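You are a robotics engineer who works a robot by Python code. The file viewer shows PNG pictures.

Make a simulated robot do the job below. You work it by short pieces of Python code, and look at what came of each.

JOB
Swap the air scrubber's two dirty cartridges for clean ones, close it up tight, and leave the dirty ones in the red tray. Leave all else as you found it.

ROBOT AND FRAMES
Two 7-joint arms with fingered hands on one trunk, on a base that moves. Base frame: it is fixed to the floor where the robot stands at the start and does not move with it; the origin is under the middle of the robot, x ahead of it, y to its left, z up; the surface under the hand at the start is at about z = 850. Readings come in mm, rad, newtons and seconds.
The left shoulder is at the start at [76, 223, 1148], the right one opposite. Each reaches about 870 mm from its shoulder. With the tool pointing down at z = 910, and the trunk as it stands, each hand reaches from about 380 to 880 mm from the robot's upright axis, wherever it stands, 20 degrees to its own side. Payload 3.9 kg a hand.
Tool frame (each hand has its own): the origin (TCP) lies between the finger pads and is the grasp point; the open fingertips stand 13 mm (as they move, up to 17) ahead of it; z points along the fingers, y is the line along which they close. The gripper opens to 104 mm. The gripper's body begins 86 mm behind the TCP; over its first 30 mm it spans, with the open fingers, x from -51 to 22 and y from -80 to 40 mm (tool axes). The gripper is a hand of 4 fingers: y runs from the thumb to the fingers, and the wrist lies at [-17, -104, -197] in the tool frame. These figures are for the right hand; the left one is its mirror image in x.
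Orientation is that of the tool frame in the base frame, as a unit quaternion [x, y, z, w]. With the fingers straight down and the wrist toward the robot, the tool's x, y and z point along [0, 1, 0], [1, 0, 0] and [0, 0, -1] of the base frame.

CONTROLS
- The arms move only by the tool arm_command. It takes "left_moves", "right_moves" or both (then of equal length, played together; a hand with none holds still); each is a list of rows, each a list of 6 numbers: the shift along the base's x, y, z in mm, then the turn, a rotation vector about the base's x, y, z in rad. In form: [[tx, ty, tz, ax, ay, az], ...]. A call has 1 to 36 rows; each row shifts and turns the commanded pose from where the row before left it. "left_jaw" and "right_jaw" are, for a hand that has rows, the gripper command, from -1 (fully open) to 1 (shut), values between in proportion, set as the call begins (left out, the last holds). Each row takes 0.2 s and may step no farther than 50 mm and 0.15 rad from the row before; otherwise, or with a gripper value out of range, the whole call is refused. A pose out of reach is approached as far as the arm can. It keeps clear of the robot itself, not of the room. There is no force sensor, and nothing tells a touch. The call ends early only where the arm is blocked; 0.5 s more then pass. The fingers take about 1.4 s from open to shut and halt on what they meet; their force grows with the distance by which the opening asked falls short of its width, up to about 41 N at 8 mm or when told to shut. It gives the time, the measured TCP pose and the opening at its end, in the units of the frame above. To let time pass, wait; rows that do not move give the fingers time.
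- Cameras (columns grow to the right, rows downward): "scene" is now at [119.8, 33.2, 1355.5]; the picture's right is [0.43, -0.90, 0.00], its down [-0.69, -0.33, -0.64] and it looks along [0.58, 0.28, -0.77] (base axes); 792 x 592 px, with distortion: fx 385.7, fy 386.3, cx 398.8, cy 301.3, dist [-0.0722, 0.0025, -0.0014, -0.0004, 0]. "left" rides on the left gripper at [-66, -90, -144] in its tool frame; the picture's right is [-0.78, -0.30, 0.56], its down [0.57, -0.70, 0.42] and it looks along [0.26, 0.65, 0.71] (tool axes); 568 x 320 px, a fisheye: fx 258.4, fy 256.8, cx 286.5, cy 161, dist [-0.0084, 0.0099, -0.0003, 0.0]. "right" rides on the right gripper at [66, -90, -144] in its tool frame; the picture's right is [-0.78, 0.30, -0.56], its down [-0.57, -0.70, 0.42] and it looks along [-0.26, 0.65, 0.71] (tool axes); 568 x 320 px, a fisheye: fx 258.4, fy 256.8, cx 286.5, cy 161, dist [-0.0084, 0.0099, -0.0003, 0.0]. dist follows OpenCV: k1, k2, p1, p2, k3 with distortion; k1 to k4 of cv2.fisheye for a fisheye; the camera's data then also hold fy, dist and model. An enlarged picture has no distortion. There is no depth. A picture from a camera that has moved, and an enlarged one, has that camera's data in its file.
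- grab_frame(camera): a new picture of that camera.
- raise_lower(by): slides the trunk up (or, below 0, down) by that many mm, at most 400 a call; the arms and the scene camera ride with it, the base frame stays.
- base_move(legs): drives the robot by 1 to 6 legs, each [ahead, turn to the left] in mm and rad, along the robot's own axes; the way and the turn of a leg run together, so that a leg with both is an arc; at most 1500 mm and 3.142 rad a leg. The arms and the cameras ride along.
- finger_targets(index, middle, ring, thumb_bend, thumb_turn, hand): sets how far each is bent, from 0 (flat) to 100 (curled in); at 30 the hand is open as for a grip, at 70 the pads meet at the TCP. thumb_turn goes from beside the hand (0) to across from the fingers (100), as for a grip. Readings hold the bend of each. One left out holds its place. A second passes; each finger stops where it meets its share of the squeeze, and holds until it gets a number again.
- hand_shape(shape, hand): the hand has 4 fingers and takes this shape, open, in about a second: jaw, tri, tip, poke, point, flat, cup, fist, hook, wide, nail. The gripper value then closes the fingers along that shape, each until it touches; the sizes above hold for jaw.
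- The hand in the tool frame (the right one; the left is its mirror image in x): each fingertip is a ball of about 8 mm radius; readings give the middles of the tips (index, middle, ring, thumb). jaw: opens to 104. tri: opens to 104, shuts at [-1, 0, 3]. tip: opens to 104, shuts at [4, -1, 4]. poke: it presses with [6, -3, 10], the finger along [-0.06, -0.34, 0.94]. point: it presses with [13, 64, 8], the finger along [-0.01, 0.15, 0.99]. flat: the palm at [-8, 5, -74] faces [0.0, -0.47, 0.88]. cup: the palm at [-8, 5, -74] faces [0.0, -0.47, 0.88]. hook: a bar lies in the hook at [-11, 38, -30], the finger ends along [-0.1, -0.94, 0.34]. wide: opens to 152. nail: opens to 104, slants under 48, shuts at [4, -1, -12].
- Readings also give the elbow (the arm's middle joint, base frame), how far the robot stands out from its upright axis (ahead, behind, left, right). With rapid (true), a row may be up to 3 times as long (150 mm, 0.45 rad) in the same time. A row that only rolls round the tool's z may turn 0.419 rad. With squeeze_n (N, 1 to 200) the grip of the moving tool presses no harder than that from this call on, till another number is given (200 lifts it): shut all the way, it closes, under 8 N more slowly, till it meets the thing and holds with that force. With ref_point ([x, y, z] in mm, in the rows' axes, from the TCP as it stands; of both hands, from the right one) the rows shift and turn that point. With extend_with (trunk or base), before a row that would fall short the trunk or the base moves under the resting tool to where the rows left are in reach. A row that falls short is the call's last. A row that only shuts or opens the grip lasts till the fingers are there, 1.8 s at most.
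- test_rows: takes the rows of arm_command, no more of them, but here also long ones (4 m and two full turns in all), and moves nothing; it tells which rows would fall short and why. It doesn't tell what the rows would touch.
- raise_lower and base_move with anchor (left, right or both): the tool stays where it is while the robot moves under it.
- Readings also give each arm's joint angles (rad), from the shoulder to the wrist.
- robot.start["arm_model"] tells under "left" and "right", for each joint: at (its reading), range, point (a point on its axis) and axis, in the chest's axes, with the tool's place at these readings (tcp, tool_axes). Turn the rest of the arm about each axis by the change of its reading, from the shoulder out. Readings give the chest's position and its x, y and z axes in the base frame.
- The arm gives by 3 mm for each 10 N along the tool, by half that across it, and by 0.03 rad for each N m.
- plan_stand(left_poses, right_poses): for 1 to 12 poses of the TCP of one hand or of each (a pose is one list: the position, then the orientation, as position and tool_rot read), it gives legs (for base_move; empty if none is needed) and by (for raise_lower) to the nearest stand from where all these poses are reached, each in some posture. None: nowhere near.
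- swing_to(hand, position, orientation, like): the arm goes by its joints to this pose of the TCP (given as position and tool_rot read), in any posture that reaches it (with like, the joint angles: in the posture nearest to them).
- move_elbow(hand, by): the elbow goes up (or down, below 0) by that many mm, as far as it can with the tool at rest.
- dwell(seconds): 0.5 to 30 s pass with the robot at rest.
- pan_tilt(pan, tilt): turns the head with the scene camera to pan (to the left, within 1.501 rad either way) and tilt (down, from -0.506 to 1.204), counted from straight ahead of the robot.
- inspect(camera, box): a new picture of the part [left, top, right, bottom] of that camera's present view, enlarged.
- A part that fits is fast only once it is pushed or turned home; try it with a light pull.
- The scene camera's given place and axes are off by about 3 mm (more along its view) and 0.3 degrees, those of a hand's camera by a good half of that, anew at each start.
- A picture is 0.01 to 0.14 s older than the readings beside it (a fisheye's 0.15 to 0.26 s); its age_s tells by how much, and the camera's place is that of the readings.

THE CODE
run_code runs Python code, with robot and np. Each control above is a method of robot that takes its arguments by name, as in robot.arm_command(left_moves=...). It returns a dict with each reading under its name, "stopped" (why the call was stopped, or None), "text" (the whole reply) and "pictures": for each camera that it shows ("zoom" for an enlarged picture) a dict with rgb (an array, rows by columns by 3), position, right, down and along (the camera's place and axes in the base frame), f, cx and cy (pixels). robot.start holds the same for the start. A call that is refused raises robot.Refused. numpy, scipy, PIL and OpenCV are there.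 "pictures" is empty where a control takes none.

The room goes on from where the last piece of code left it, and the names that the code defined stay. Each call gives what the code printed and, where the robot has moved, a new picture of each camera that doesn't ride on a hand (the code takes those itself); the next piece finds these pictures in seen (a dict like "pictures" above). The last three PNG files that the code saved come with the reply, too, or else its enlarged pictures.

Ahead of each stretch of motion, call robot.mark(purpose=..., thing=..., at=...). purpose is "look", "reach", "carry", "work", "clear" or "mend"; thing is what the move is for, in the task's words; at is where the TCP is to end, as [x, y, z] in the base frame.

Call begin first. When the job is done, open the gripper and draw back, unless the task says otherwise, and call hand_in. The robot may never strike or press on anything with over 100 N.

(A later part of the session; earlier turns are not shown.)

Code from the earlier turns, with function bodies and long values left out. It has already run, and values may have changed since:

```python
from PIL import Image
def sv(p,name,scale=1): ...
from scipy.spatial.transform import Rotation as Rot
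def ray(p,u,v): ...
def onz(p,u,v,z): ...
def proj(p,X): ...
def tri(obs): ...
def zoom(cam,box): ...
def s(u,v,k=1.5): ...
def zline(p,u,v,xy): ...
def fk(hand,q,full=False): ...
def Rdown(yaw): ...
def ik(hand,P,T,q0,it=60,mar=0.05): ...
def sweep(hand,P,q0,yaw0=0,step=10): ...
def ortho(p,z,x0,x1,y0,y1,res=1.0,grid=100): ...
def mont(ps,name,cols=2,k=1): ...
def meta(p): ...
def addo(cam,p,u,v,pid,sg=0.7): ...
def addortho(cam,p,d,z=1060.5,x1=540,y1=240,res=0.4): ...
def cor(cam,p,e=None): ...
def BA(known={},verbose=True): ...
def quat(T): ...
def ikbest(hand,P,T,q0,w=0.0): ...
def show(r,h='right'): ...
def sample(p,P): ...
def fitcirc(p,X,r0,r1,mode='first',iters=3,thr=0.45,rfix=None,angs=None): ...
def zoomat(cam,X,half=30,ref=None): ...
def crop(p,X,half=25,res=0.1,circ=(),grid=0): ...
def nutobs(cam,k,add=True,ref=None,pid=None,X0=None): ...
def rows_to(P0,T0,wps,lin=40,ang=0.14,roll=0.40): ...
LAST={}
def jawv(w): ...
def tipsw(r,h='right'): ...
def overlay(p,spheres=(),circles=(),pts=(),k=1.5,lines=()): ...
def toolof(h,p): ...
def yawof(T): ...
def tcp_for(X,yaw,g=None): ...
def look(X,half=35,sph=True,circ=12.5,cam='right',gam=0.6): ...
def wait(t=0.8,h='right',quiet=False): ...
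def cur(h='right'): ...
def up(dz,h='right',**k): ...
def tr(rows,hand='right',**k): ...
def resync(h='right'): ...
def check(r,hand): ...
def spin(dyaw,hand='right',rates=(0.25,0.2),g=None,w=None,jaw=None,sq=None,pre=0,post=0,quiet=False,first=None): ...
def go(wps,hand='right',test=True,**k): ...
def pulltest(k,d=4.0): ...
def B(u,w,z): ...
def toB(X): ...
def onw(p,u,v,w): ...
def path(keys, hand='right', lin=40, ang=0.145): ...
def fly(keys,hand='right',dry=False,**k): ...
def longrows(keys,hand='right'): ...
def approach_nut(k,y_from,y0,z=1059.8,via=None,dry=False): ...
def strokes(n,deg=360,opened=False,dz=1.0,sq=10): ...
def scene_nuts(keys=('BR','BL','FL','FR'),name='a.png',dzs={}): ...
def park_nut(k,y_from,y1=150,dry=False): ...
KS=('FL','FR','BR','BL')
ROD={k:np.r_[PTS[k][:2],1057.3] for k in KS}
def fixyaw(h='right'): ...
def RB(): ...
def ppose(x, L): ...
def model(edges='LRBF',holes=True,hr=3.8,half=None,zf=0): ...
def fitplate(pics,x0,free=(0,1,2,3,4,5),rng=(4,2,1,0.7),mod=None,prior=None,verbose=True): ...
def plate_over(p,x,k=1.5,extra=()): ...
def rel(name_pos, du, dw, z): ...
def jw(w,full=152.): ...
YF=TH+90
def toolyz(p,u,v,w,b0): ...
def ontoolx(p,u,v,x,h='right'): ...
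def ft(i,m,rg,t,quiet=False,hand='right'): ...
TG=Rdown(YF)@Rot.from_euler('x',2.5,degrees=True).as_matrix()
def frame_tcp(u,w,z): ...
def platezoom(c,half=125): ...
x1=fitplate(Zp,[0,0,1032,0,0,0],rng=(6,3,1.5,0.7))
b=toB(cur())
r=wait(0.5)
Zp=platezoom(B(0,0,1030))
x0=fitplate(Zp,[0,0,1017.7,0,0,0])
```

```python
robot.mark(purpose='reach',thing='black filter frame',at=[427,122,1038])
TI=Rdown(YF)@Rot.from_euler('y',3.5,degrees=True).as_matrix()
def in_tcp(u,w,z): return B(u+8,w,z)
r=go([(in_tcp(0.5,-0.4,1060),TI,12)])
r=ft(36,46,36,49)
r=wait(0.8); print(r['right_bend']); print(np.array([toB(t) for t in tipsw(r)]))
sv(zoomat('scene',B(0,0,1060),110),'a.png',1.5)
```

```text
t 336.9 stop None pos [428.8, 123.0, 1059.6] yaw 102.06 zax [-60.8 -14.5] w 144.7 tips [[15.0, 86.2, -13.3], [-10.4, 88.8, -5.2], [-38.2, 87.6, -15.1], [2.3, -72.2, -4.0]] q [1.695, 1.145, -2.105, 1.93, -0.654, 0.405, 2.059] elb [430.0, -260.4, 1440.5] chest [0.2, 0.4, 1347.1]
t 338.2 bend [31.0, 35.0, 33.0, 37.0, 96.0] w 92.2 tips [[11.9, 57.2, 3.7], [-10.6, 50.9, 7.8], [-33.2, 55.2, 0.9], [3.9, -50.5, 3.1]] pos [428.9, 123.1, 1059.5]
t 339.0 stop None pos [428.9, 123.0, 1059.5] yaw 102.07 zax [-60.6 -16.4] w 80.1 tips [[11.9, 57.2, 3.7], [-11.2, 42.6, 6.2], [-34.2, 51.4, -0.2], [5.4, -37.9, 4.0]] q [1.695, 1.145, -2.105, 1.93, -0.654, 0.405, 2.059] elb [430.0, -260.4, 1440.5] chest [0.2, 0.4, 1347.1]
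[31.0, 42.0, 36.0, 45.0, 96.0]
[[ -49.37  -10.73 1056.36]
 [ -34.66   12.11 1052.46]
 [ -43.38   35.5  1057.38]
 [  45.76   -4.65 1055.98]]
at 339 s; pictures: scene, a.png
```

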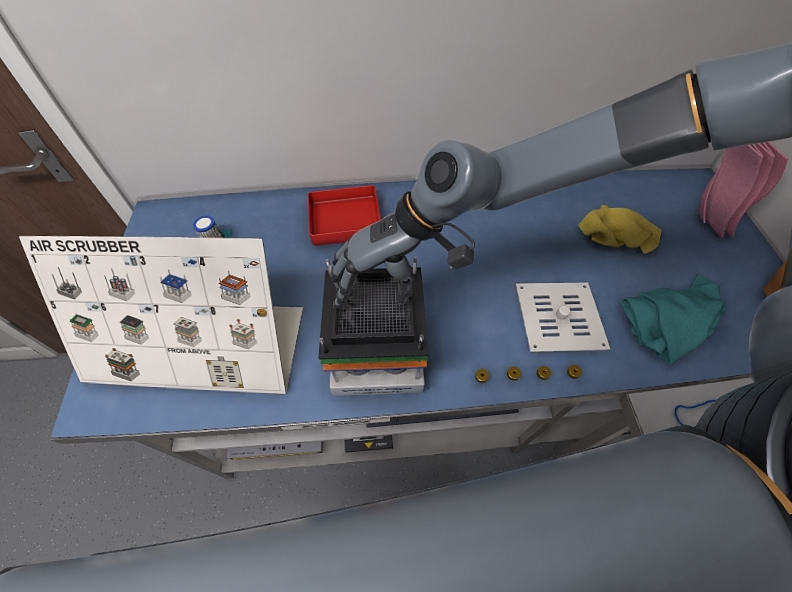

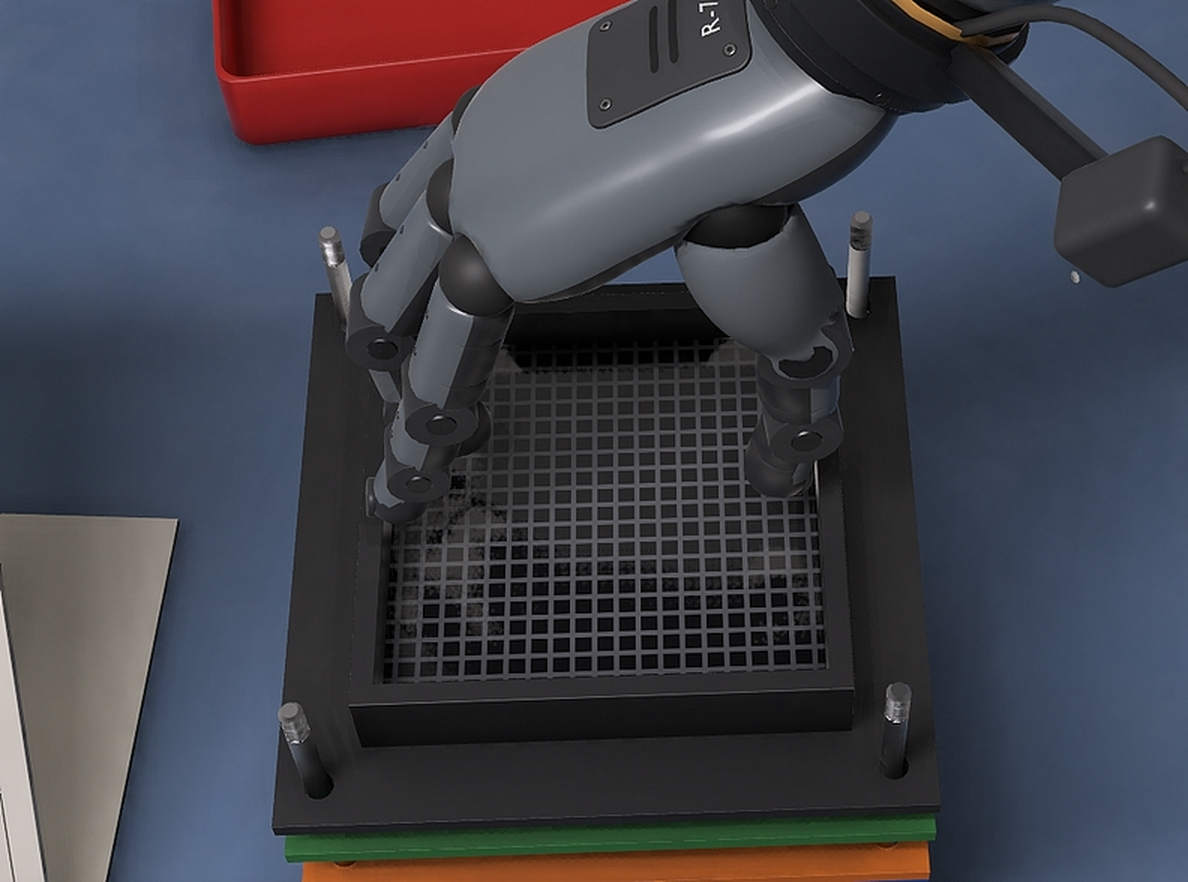

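```python
r=robot.hand_shape(shape='jaw',hand='right'); LAST['r']=r
TI=Rdown(YF)@Rot.from_euler('yx',[3.5,-1.8],degrees=True).as_matrix()
r=go([(B(0.5,-0.4,1056),TI)],w=70,sq=200,post=4)
print(np.array([toB(t) for t in tipsw(r)]))
r=go([(B(0.5,-0.4,1037.5),TI,6)],post=1)
print(np.array([toB(t) for t in tipsw(r)]))
sv(zoomat('scene',B(0,0,1040),110),'a.png',1.5)
r=go([],w=88)
r=wait(0.5); print(np.array([toB(t) for t in tipsw(r)]), toB(r['right_position']))
sv(zoomat('scene',B(0,0,1040),110),'b.png',1.5)
```

```text
t 341.6 stop None pos [427.3, 130.1, 1057.9] yaw 102.12 zax [-65.9  15.1] w 71.4 tips [[10.6, 42.1, 3.9], [-11.5, 43.2, 4.8], [-32.7, 42.5, 0.8], [-0.1, -42.7, 3.0]] q [1.648, 1.141, -2.072, 1.923, -0.635, 0.387, 2.025] elb [434.0, -262.0, 1429.1] chest [0.2, 0.4, 1347.1]
[[ -41.62   -9.6  1055.86]
 [ -42.71   12.41 1053.64]
 [ -41.87   33.81 1056.32]
 [  43.19    0.87 1053.68]]
t 342.8 stop None pos [427.8, 130.0, 1041.0] yaw 102.13 zax [-63.7  13.3] w 71.7 tips [[10.6, 42.1, 3.9], [-10.8, 42.1, 3.6], [-32.7, 42.5, 0.8], [0.6, -43.5, 3.3]] q [1.609, 1.115, -2.07, 1.899, -0.635, 0.365, 2.004] elb [434.2, -254.9, 1418.9] chest [-1.1, 0.1, 1348.4]
[[ -41.41   -9.13 1038.85]
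 [ -41.37   12.25 1037.88]
 [ -41.66   34.28 1039.38]
 [  44.19    0.63 1036.59]]
t 343.7 stop None pos [428.5, 129.4, 1042.7] yaw 102.01 zax [-60.2  17.8] w 83.8 tips [[10.8, 50.9, 4.3], [-10.6, 46.6, 3.5], [-33.8, 49.9, 1.2], [-0.1, -43.9, 4.0]] q [1.609, 1.121, -2.068, 1.902, -0.637, 0.363, 2.002] elb [438.1, -258.6, 1420.7] chest [0.4, -0.9, 1348.3]
t 344.2 stop None pos [427.5, 129.1, 1041.2] yaw 102.01 zax [-60.2  17.8] w 85.8 tips [[10.8, 50.9, 4.3], [-10.6, 46.6, 3.5], [-33.8, 49.9, 1.2], [-0.1, -44.9, 4.6]] q [1.609, 1.121, -2.068, 1.902, -0.635, 0.363, 2.002] elb [438.1, -258.6, 1420.7] chest [0.3, -0.6, 1348.3]
[[ -49.43   -9.69 1039.03]
 [ -45.04   11.7  1038.52]
 [ -48.19   35.01 1039.63]
 [  46.35    0.69 1035.26]] [   1.61    1.07 1041.2 ]
at 344 s; pictures: scene, a.png, b.png
```

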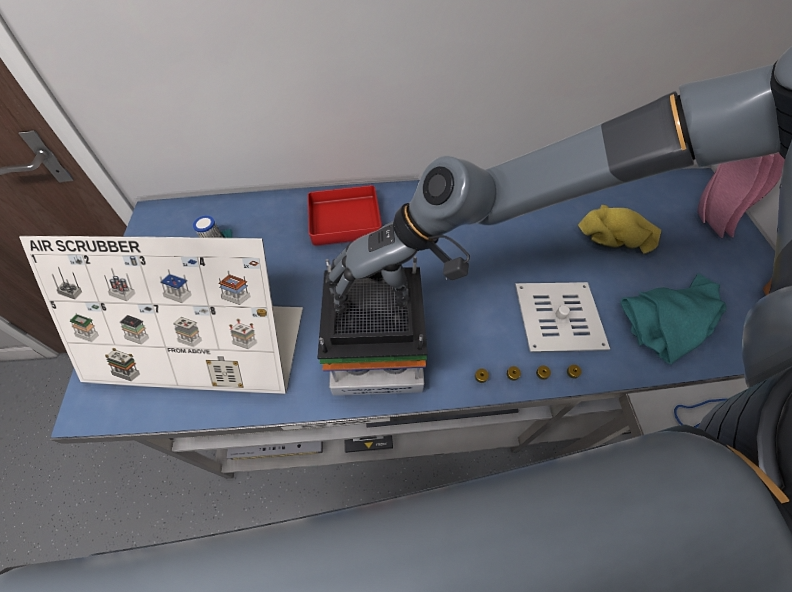

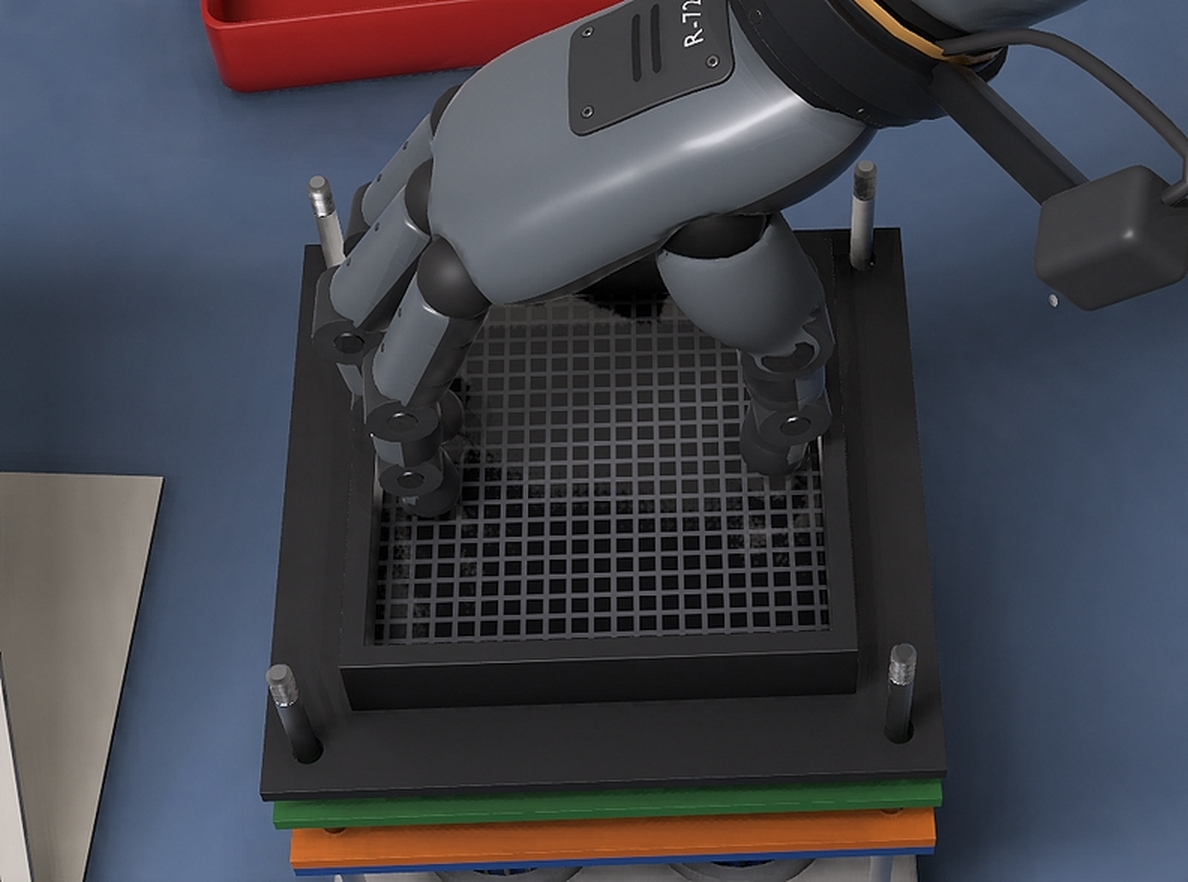

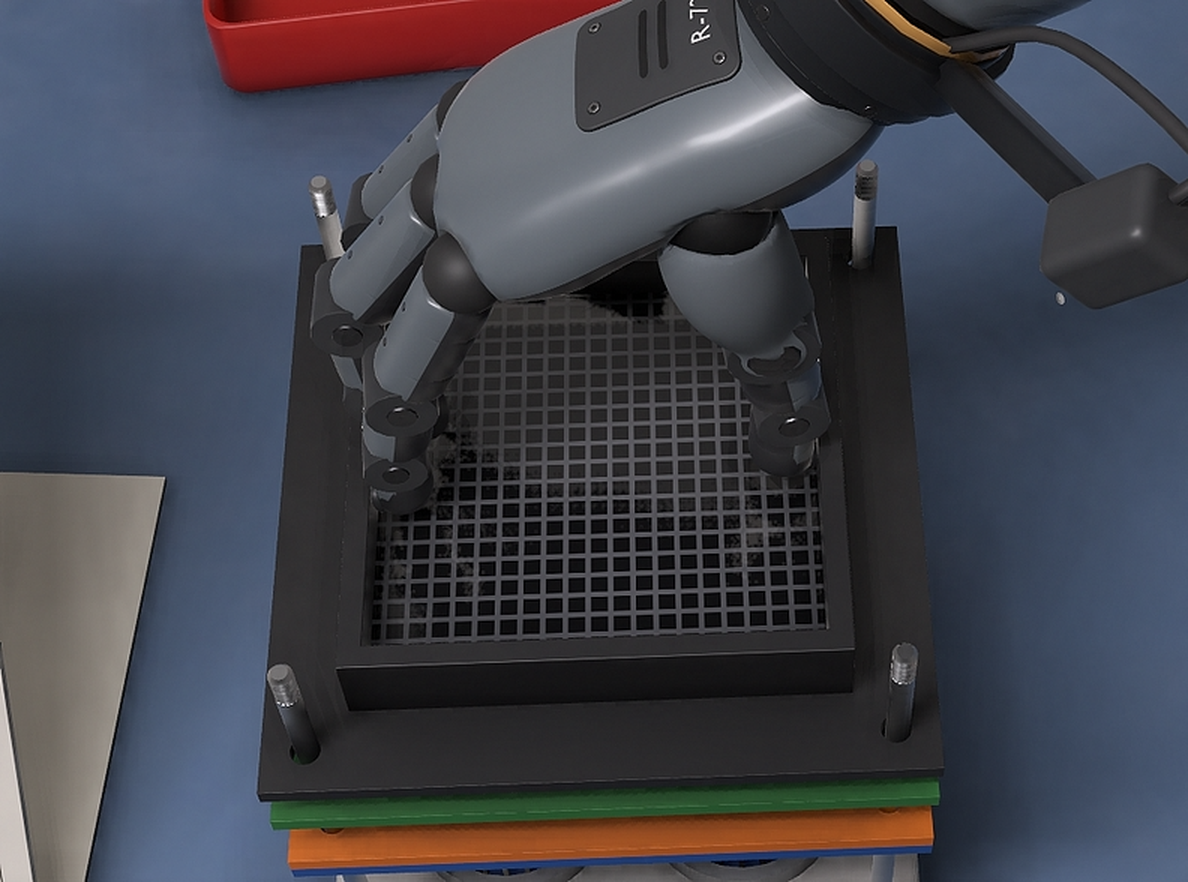

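```python
r=go([],w=72)
r=robot.finger_targets(middle=62,hand='right'); LAST['r']=r
r=wait(0.7); print(r['right_bend'],np.array([toB(t) for t in tipsw(r)]), toB(r['right_position']),toB(cur()))
p=robot.grab_frame(camera='right')['pictures']['right']; print(toB(toolof('right',p)[0]))
Zp=platezoom(B(0,0,1040),110); x0=fitplate(Zp,[0,0,1017.7,0,0,0])
P,T=toolof('right',p)
Image.fromarray(overlay(Zp,[(t,8) for t in tipsw(r)])).save('a.png')
```

```text
t 344.9 stop None pos [427.4, 130.4, 1040.5] yaw 102.13 zax [-63.7  13.3] w 74.1 tips [[10.6, 42.4, 3.6], [-11.1, 43.1, 3.9], [-33.0, 44.0, -0.3], [-0.1, -45.3, 3.3]] q [1.609, 1.117, -2.068, 1.901, -0.637, 0.365, 2.004] elb [435.8, -258.2, 1417.2] chest [0.3, -0.6, 1348.0]
t 346.7 stop None pos [425.8, 131.6, 1041.7] yaw 102.24 zax [-58.6  21.8] w 9.0 tips [[8.6, 20.6, 3.9], [-11.8, 12.7, 4.5], [-33.0, 44.0, -0.3], [4.1, -1.7, -3.0]] q [1.602, 1.119, -2.061, 1.902, -0.635, 0.361, 1.997] elb [437.4, -258.1, 1418.6] chest [-0.8, 0.1, 1346.9]
[61.0, 66.0, 42.0, 84.0, 100.0] [[ -21.91   -8.82 1038.96]
 [ -14.05   11.51 1037.02]
 [ -45.18   32.97 1041.75]
 [   0.61   -3.99 1044.85]] [  -1.19   -0.05 1041.7 ] [   0.5   -0.4 1037.5]
[  -3.05    0.23 1041.81]
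plate u -0.54 w -0.19 z 1017.52 tiltu 1.7 tiltw 1.4 yaw 0.5 mrad inl 241 / 336
at 347 s; pictures: scene, a.png
```

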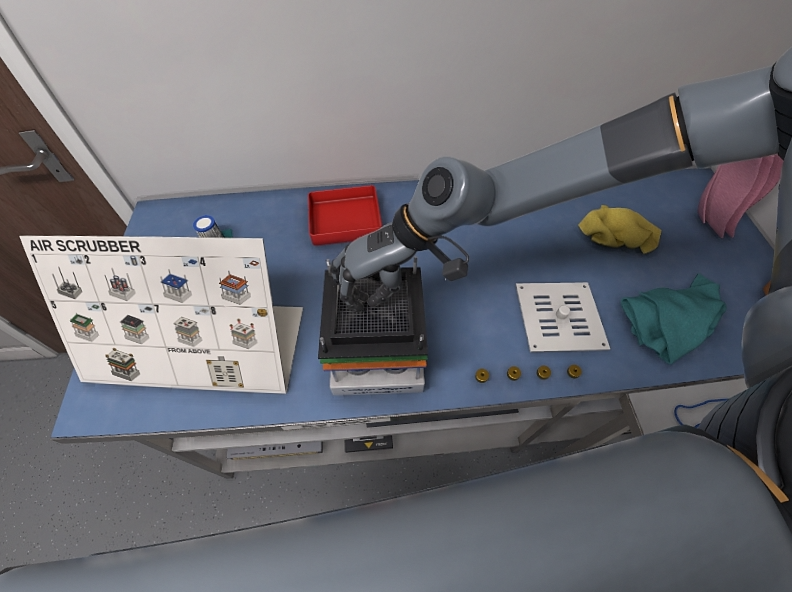

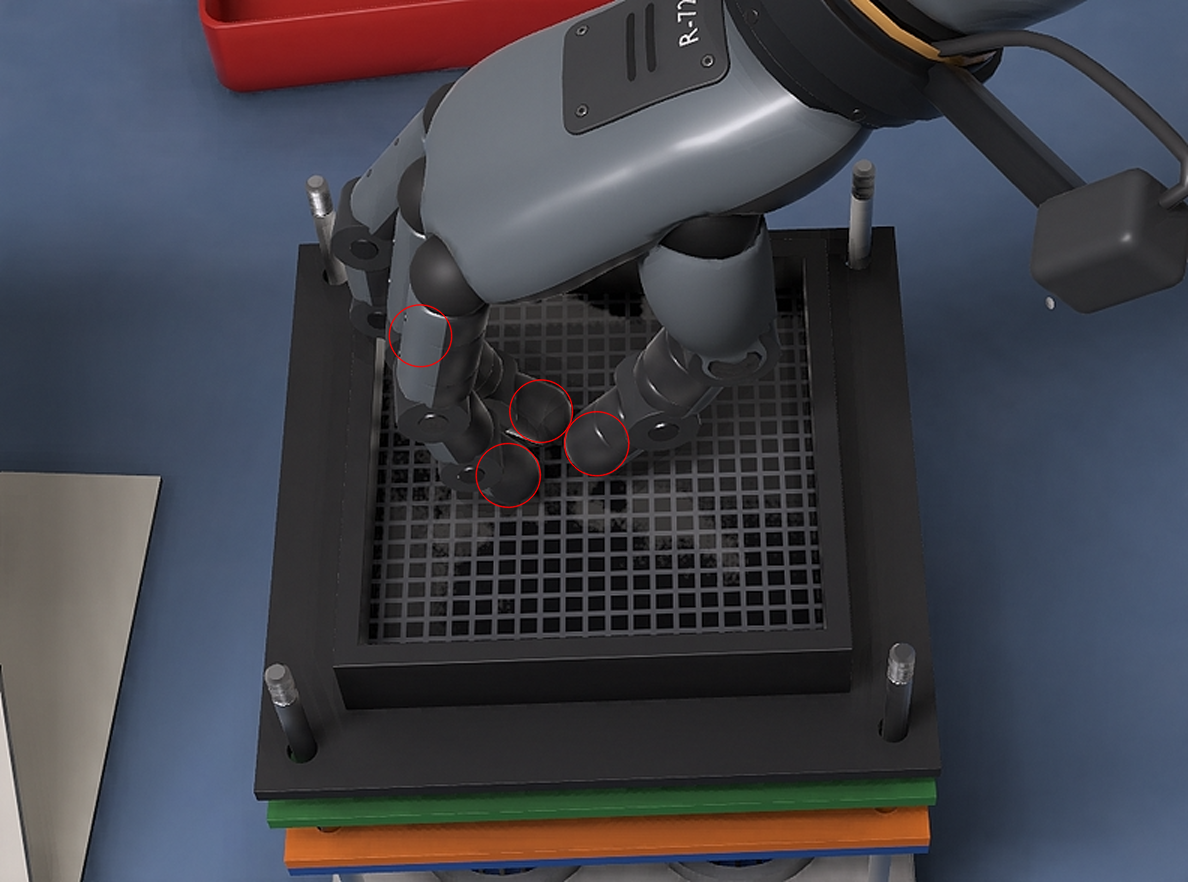

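```python
TI=Rdown(YF)@Rot.from_euler('y',3.5,degrees=True).as_matrix()
r=go([(B(-0.5,-0.2,1044),TI)])
r=go([],w=66)
r=go([(B(-0.5,-0.2,1039),TI,3)],post=1)
print(np.array([toB(t) for t in tipsw(r)]))
r=go([],w=90)
r=wait(0.5); print(np.array([toB(t) for t in tipsw(r)]), toB(r['right_position']))
Zp=platezoom(B(0,0,1040),110); x0=fitplate(Zp,[0,0,1017.7,0,0,0])
robot.mark(purpose='carry',thing='black filter frame to the bench',at=[540,-60,870])
r=go([(cur()+[0,0,16],None,4)],post=1)
r=wait(0.5); print(np.array([toB(t) for t in tipsw(r)]), toB(r['right_position']))
Zp=platezoom(B(0,0,1045),115); x1=fitplate(Zp,[0,0,1032,0,0,0],rng=(6,3,1.5,0.7))
Image.fromarray(plate_over(Zp,x1)).save('a.png')
```

```text
t 347.3 stop None pos [427.2, 130.8, 1044.2] yaw 102.17 zax [-64.9 -13. ] w 9.0 tips [[8.6, 20.6, 3.9], [-11.8, 12.7, 4.5], [-33.0, 44.0, -0.3], [4.1, -1.7, -3.0]] q [1.653, 1.1, -2.096, 1.899, -0.644, 0.379, 2.044] elb [437.4, -249.3, 1425.9] chest [-0.1, 0.8, 1346.4]
t 348.4 stop None pos [427.1, 131.1, 1044.1] yaw 102.17 zax [-64.9 -13. ] w 64.8 tips [[9.7, 39.7, 3.7], [-10.5, 40.7, 3.6], [-33.4, 41.0, 0.7], [-0.1, -41.8, 2.8]] q [1.655, 1.1, -2.096, 1.897, -0.644, 0.38, 2.044] elb [437.4, -249.3, 1425.9] chest [-0.2, 0.4, 1346.5]
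t 349.1 stop None pos [426.2, 130.0, 1040.3] yaw 102.17 zax [-59.4  -8.3] w 64.9 tips [[9.7, 39.7, 3.7], [-10.5, 40.7, 3.6], [-33.4, 41.0, 0.7], [-0.1, -41.8, 2.8]] q [1.642, 1.096, -2.093, 1.895, -0.644, 0.37, 2.037] elb [440.7, -251.4, 1425.6] chest [-0.3, -0.0, 1347.4]
[[ -39.28   -9.81 1037.36]
 [ -40.24   10.36 1036.26]
 [ -40.48   33.39 1037.78]
 [  42.24   -0.17 1037.32]]
t 350.2 stop None pos [426.3, 128.4, 1041.5] yaw 101.94 zax [-55.7  -5.8] w 86.3 tips [[10.9, 50.7, 4.2], [-11.6, 47.4, 5.0], [-33.7, 51.1, 0.9], [-0.9, -44.7, 4.5]] q [1.648, 1.101, -2.096, 1.901, -0.648, 0.363, 2.04] elb [436.4, -254.2, 1425.0] chest [0.2, -1.9, 1346.3]
t 350.7 stop None pos [426.3, 128.5, 1041.6] yaw 101.94 zax [-57.7  -6. ] w 85.4 tips [[10.9, 50.7, 4.2], [-11.6, 47.4, 5.0], [-34.6, 51.4, -0.7], [0.5, -44.4, 4.0]] q [1.648, 1.101, -2.098, 1.901, -0.648, 0.363, 2.042] elb [435.2, -251.1, 1426.9] chest [0.3, -1.9, 1346.3]
[[ -48.85  -11.03 1038.34]
 [ -45.42   11.37 1036.23]
 [ -49.24   34.68 1040.61]
 [  46.31   -1.24 1037.37]] [   1.94   -0.23 1041.6 ]
plate u -0.84 w -0.26 z 1017.47 tiltu 1.9 tiltw -2.5 yaw -0.2 mrad inl 228 / 336
t 352.4 stop None pos [426.6, 130.6, 1054.6] yaw 102.18 zax [-58.6 -16.3] w 89.4 tips [[12.7, 52.7, 5.0], [-10.8, 53.6, 4.1], [-33.7, 53.9, 0.2], [-0.5, -53.5, 3.0]] q [1.689, 1.112, -2.105, 1.913, -0.646, 0.391, 2.065] elb [434.7, -251.6, 1436.6] chest [-0.1, 0.5, 1347.7]
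t 352.9 stop None pos [426.9, 131.0, 1054.5] yaw 102.18 zax [-58.6 -16.3] w 89.4 tips [[12.7, 52.7, 5.0], [-10.8, 53.6, 4.1], [-33.7, 53.9, 0.2], [-0.5, -53.5, 3.0]] q [1.689, 1.108, -2.105, 1.911, -0.646, 0.391, 2.066] elb [434.0, -251.3, 1435.7] chest [0.2, -0.0, 1347.7]
[[ -53.09  -11.97 1050.09]
 [ -53.93   11.54 1049.56]
 [ -54.19   34.63 1052.06]
 [  53.14    1.1  1051.67]] [  -0.37    0.89 1054.5 ]
plate u -1.19 w 6.64 z 1018.73 tiltu -2.3 tiltw -35.0 yaw -0.7 mrad inl 129 / 336
at 353 s; pictures: scene, a.png
```

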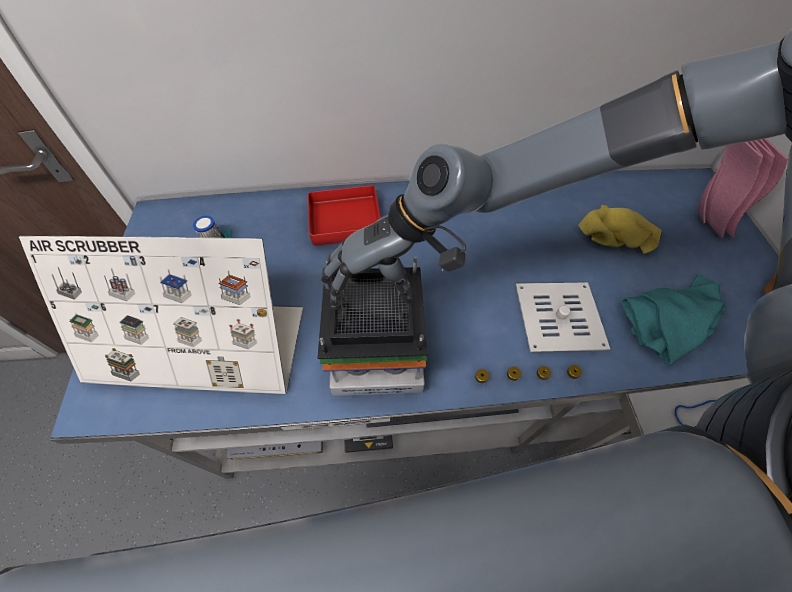

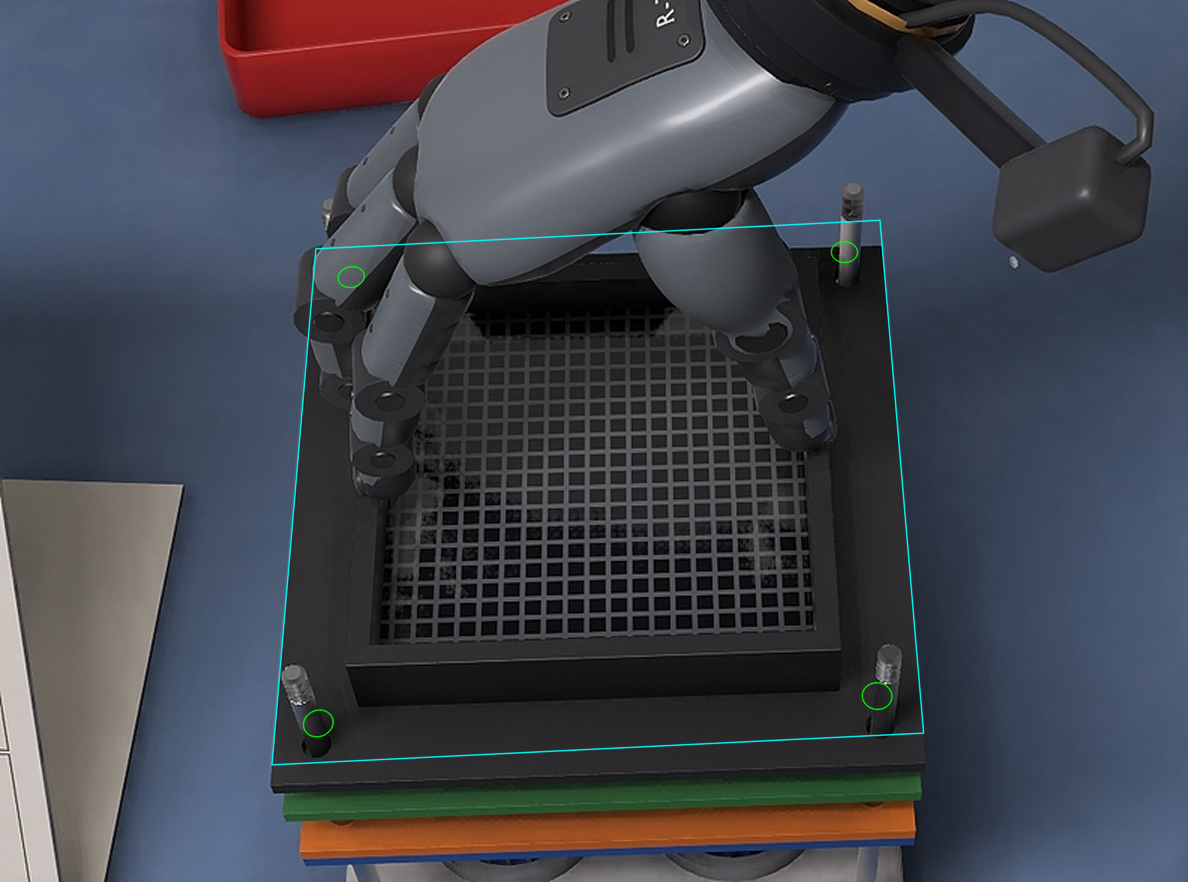

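```python
robot.mark(purpose='mend',thing='black filter frame, slipped from the grip',at=[428,120,1029])
r=robot.hand_shape(shape='wide',hand='right'); LAST['r']=r
TW=Rdown(YF)@Rot.from_euler('x',4.5,degrees=True).as_matrix()
r=go([(B(9.5,-2,1048),TW)],post=3)
tb=np.array([toB(t) for t in tipsw(r)]); print(tb)
Zp=platezoom(B(0,0,1040),120); x0=fitplate(Zp,[0,0,1017.7,0,0,0])
sv(Zp,'a.png',1.5)
```

```text
t 354.9 stop None pos [427.1, 120.6, 1049.5] yaw 101.95 zax [ 16.3 -78.7] w 151.9 tips [[14.4, 82.4, -15.1], [-11.4, 83.7, -12.4], [-37.5, 83.8, -15.3], [1.2, -84.0, -13.7]] q [1.812, 1.065, -2.224, 1.941, -0.733, 0.33, 2.176] elb [428.4, -232.8, 1460.3] chest [1.0, 0.2, 1348.1]
[[ -73.6   -15.   1057.94]
 [ -74.52   10.8  1055.13]
 [ -74.69   36.9  1058.01]
 [  92.45   -2.84 1069.9 ]]
plate u -0.66 w 0.11 z 1017.65 tiltu 3.0 tiltw 2.0 yaw -0.1 mrad inl 189 / 336
at 355 s; pictures: scene, a.png
```

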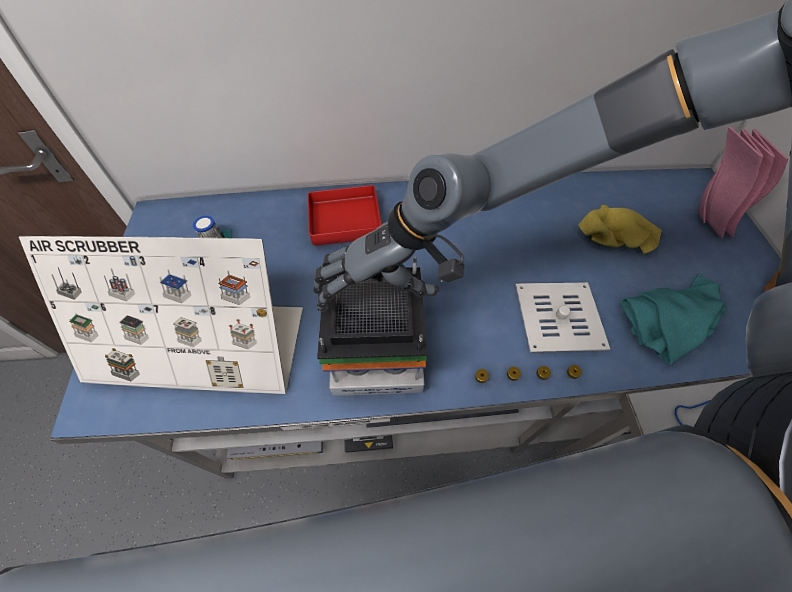

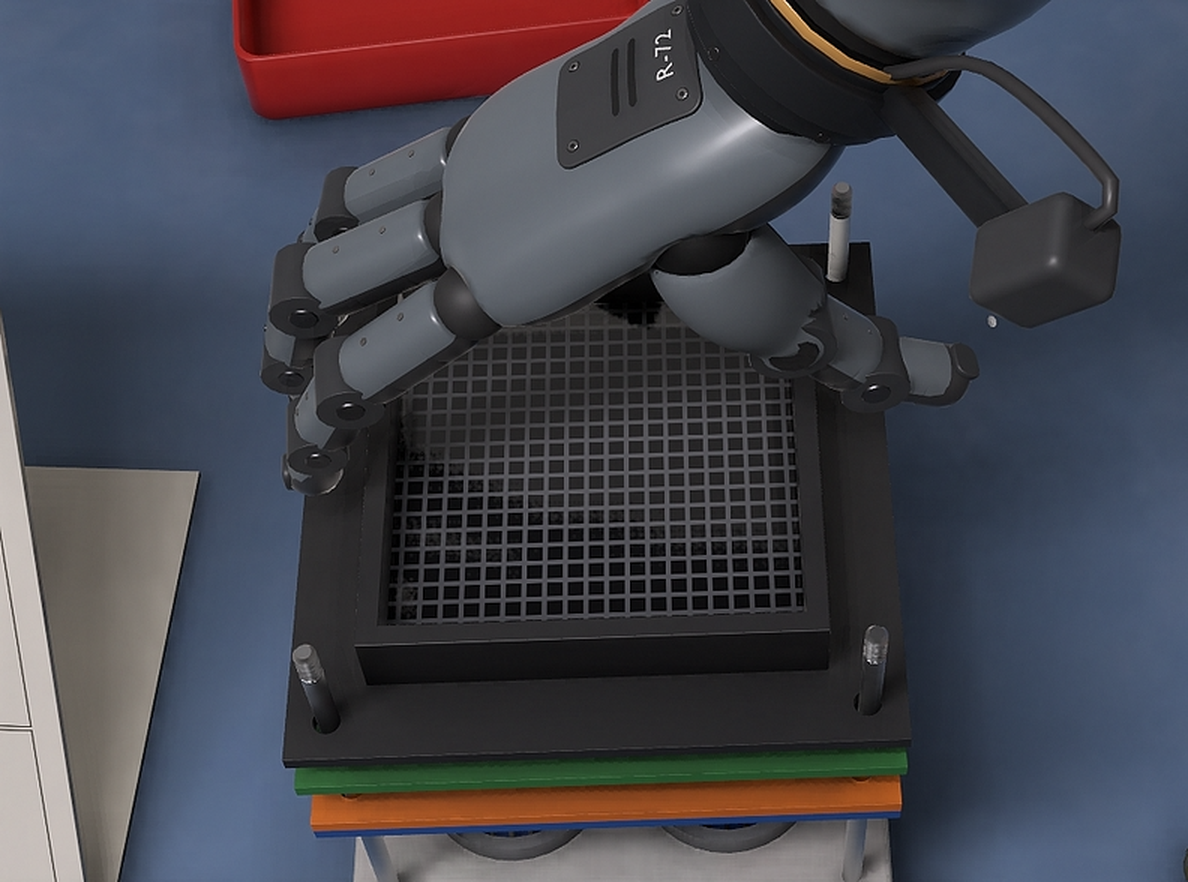

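```python
r=go([(B(11.5,-2,1027.5),TW,7)],post=1)
print(np.array([toB(t) for t in tipsw(r)]),toB(r['right_position']))
r=go([],jaw=1,sq=30)
r=wait(1.0); print(r['right_bend'],np.array([toB(t) for t in tipsw(r)]),toB(r['right_position']))
p=robot.grab_frame(camera='right')['pictures']['right']; print(toB(toolof('right',p)[0]))
Zp=platezoom(B(0,0,1040),120); x0=fitplate(Zp,[0,0,1017.7,0,0,0])
sv(Zp,'a.png',1.5); sv(zoomat('scene',B(62,0,1050),45),'b.png',1.2)
```

```text
t 356.0 stop None pos [428.2, 117.2, 1027.9] yaw 101.94 zax [ 18.3 -78.4] w 151.9 tips [[14.4, 82.4, -15.1], [-11.4, 83.7, -12.4], [-37.5, 83.8, -15.3], [1.2, -84.0, -13.7]] q [1.761, 1.045, -2.224, 1.922, -0.74, 0.298, 2.152] elb [436.1, -234.5, 1448.9] chest [0.5, 0.8, 1348.1]
[[ -70.05  -14.68 1036.29]
 [ -70.97   11.13 1033.54]
 [ -71.14   37.23 1036.46]
 [  96.     -2.52 1048.32]] [  13.39   -0.78 1027.9 ]
t 358.3 stop None pos [426.3, 119.3, 1029.6] yaw 102.05 zax [ 20.7 -82.2] w 139.6 tips [[13.9, 77.4, -10.3], [-10.6, 77.0, -8.3], [-36.9, 78.6, -11.9], [-0.6, -61.7, 0.2]] q [1.77, 1.04, -2.227, 1.922, -0.74, 0.298, 2.159] elb [437.2, -231.9, 1451.6] chest [0.2, 1.2, 1348.1]
t 359.3 stop None pos [426.1, 121.8, 1029.6] yaw 101.94 zax [ 20.2 -78.2] w 139.6 tips [[14.2, 75.6, -9.7], [-11.4, 76.2, -9.0], [-36.8, 76.9, -10.4], [-1.9, -63.2, 0.4]] q [1.766, 1.044, -2.224, 1.922, -0.738, 0.297, 2.155] elb [438.5, -232.9, 1450.5] chest [-0.2, 1.8, 1347.7]
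[20.0, 21.0, 18.0, 4.0, 98.0] [[ -67.78  -15.6  1033.11]
 [ -68.16   10.01 1032.46]
 [ -68.82   35.41 1033.89]
 [  71.48   -0.35 1034.31]] [   8.44   -1.85 1029.6 ]
[   7.83   -1.85 1029.76]
plate u 0.49 w 0.26 z 1017.37 tiltu 1.3 tiltw -1.2 yaw -0.2 mrad inl 202 / 336
at 359 s; pictures: scene, a.png, b.png
```

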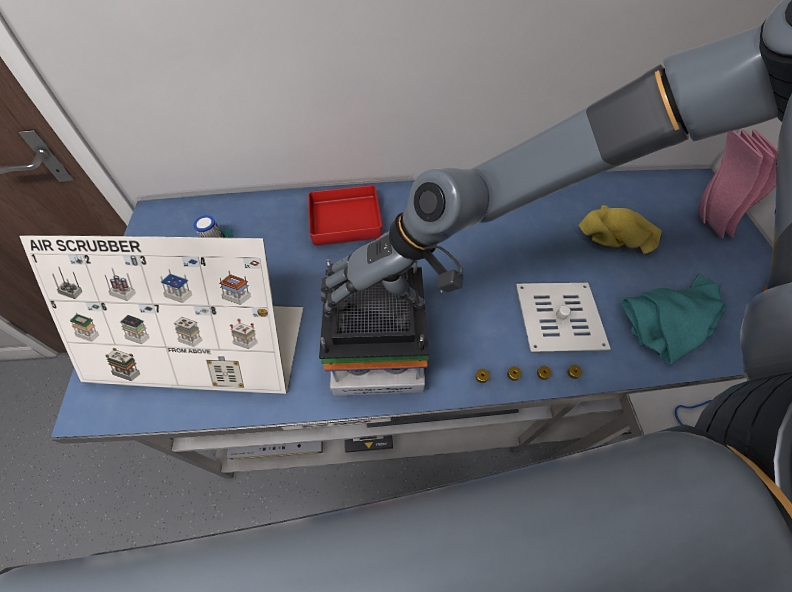

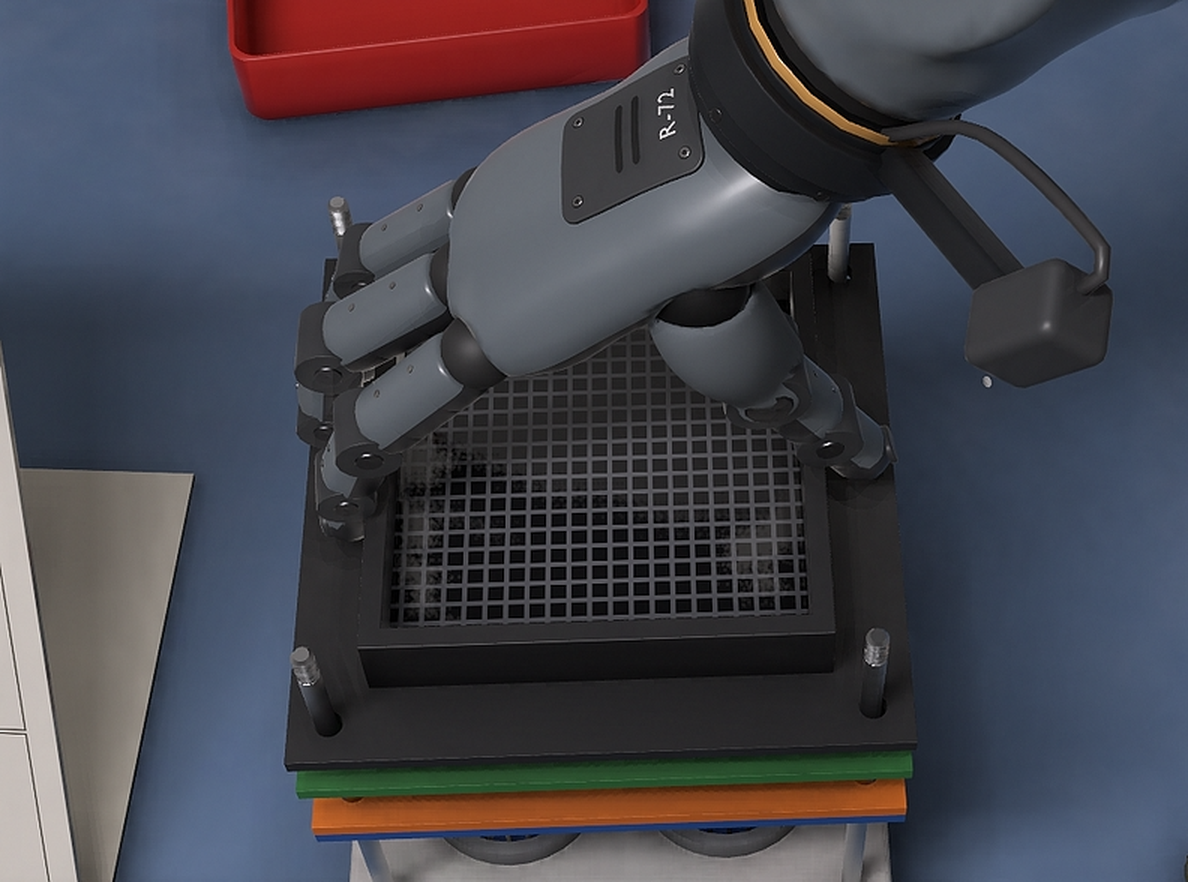

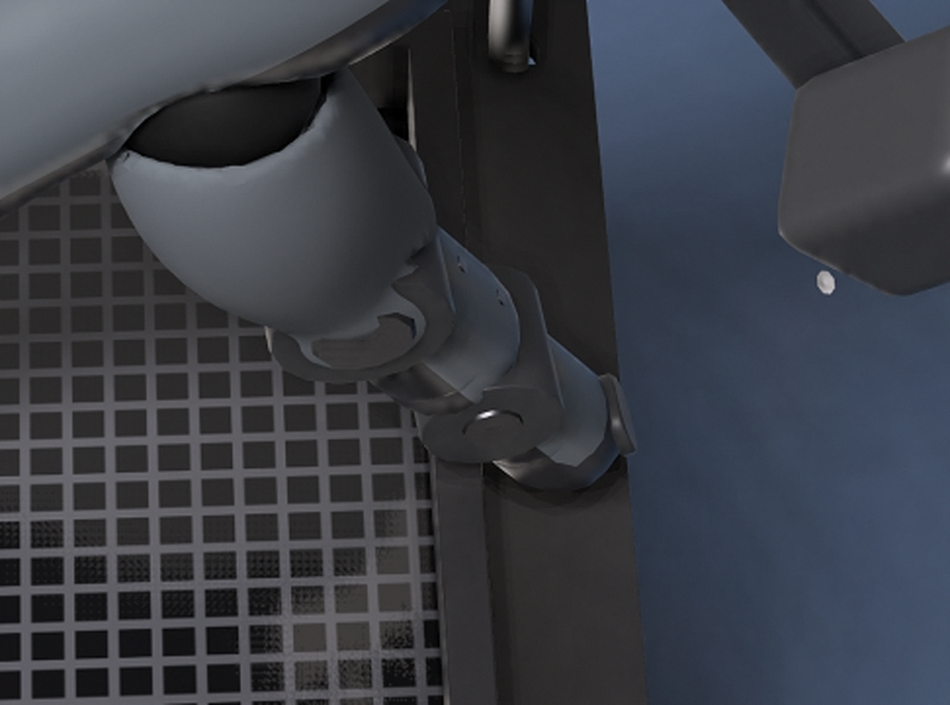

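```python
r=go([],jaw=-1)
r=go([(B(13,-2,1028),TW,7)],post=2)
print(np.array([toB(t) for t in tipsw(r)]),toB(r['right_position']))
r=robot.finger_targets(thumb_bend=48,hand='right'); LAST['r']=r; print(r['right_bend'],r['right_fingertips'])
r=wait(1.5); print(r['right_bend'],np.array([toB(t) for t in tipsw(r)]),toB(r['right_position']))
p=robot.grab_frame(camera='right')['pictures']['right']; print(toB(toolof('right',p)[0]))
Zp=platezoom(B(0,0,1040),120); x0=fitplate(Zp,[0,0,1017.7,0,0,0])
Image.fromarray(overlay(Zp,[(t,8) for t in tipsw(r)])).save('a.png'); sv(zoomat('scene',B(62,0,1050),45),'b.png',1.2)
```

```text
t 361.0 stop None pos [427.4, 117.2, 1029.1] yaw 101.94 zax [ 18.3 -78.4] w 151.6 tips [[14.9, 82.8, -13.8], [-11.0, 83.1, -13.5], [-37.2, 82.9, -17.3], [0.0, -84.3, -14.3]] q [1.761, 1.045, -2.224, 1.922, -0.74, 0.298, 2.152] elb [440.3, -233.0, 1447.1] chest [0.2, 0.2, 1346.7]
t 361.7 stop None pos [426.9, 117.3, 1029.4] yaw 101.94 zax [ 18.3 -78.4] w 152.0 tips [[14.9, 82.8, -13.8], [-11.0, 83.1, -13.5], [-37.2, 82.9, -17.3], [0.0, -84.3, -14.3]] q [1.759, 1.051, -2.224, 1.923, -0.74, 0.3, 2.149] elb [434.4, -232.8, 1448.5] chest [0.2, 0.1, 1346.7]
[[ -70.72  -16.42 1036.46]
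 [ -70.84    9.48 1036.18]
 [ -70.78   35.67 1040.03]
 [  95.88   -2.57 1050.44]] [  13.01   -2.03 1029.4 ]
[13.0, 16.0, 13.0, 32.0, 96.0] [[15.1, 82.8, -15.4], [-11.0, 83.1, -13.5], [-37.2, 82.9, -17.3], [3.3, -62.8, 0.2]]
t 364.1 stop None pos [428.2, 116.0, 1028.6] yaw 101.94 zax [ 18.3 -78.4] w 131.3 tips [[15.1, 82.8, -15.4], [-11.0, 83.1, -13.5], [-37.2, 82.9, -17.3], [3.3, -62.8, 0.2]] q [1.761, 1.051, -2.224, 1.923, -0.74, 0.3, 2.15] elb [436.0, -232.1, 1448.2] chest [0.4, -0.5, 1347.8]
[13.0, 16.0, 13.0, 32.0, 96.0] [[ -69.3   -15.63 1037.26]
 [ -69.29   10.47 1035.38]
 [ -69.23   36.67 1039.23]
 [  77.15   -4.73 1033.45]] [  14.56   -1.03 1028.6 ]
[  11.83   -0.76 1027.82]
plate u -0.20 w 0.02 z 1017.73 tiltu 2.0 tiltw -1.1 yaw -0.1 mrad inl 197 / 336
at 364 s; pictures: scene, a.png, b.png
```

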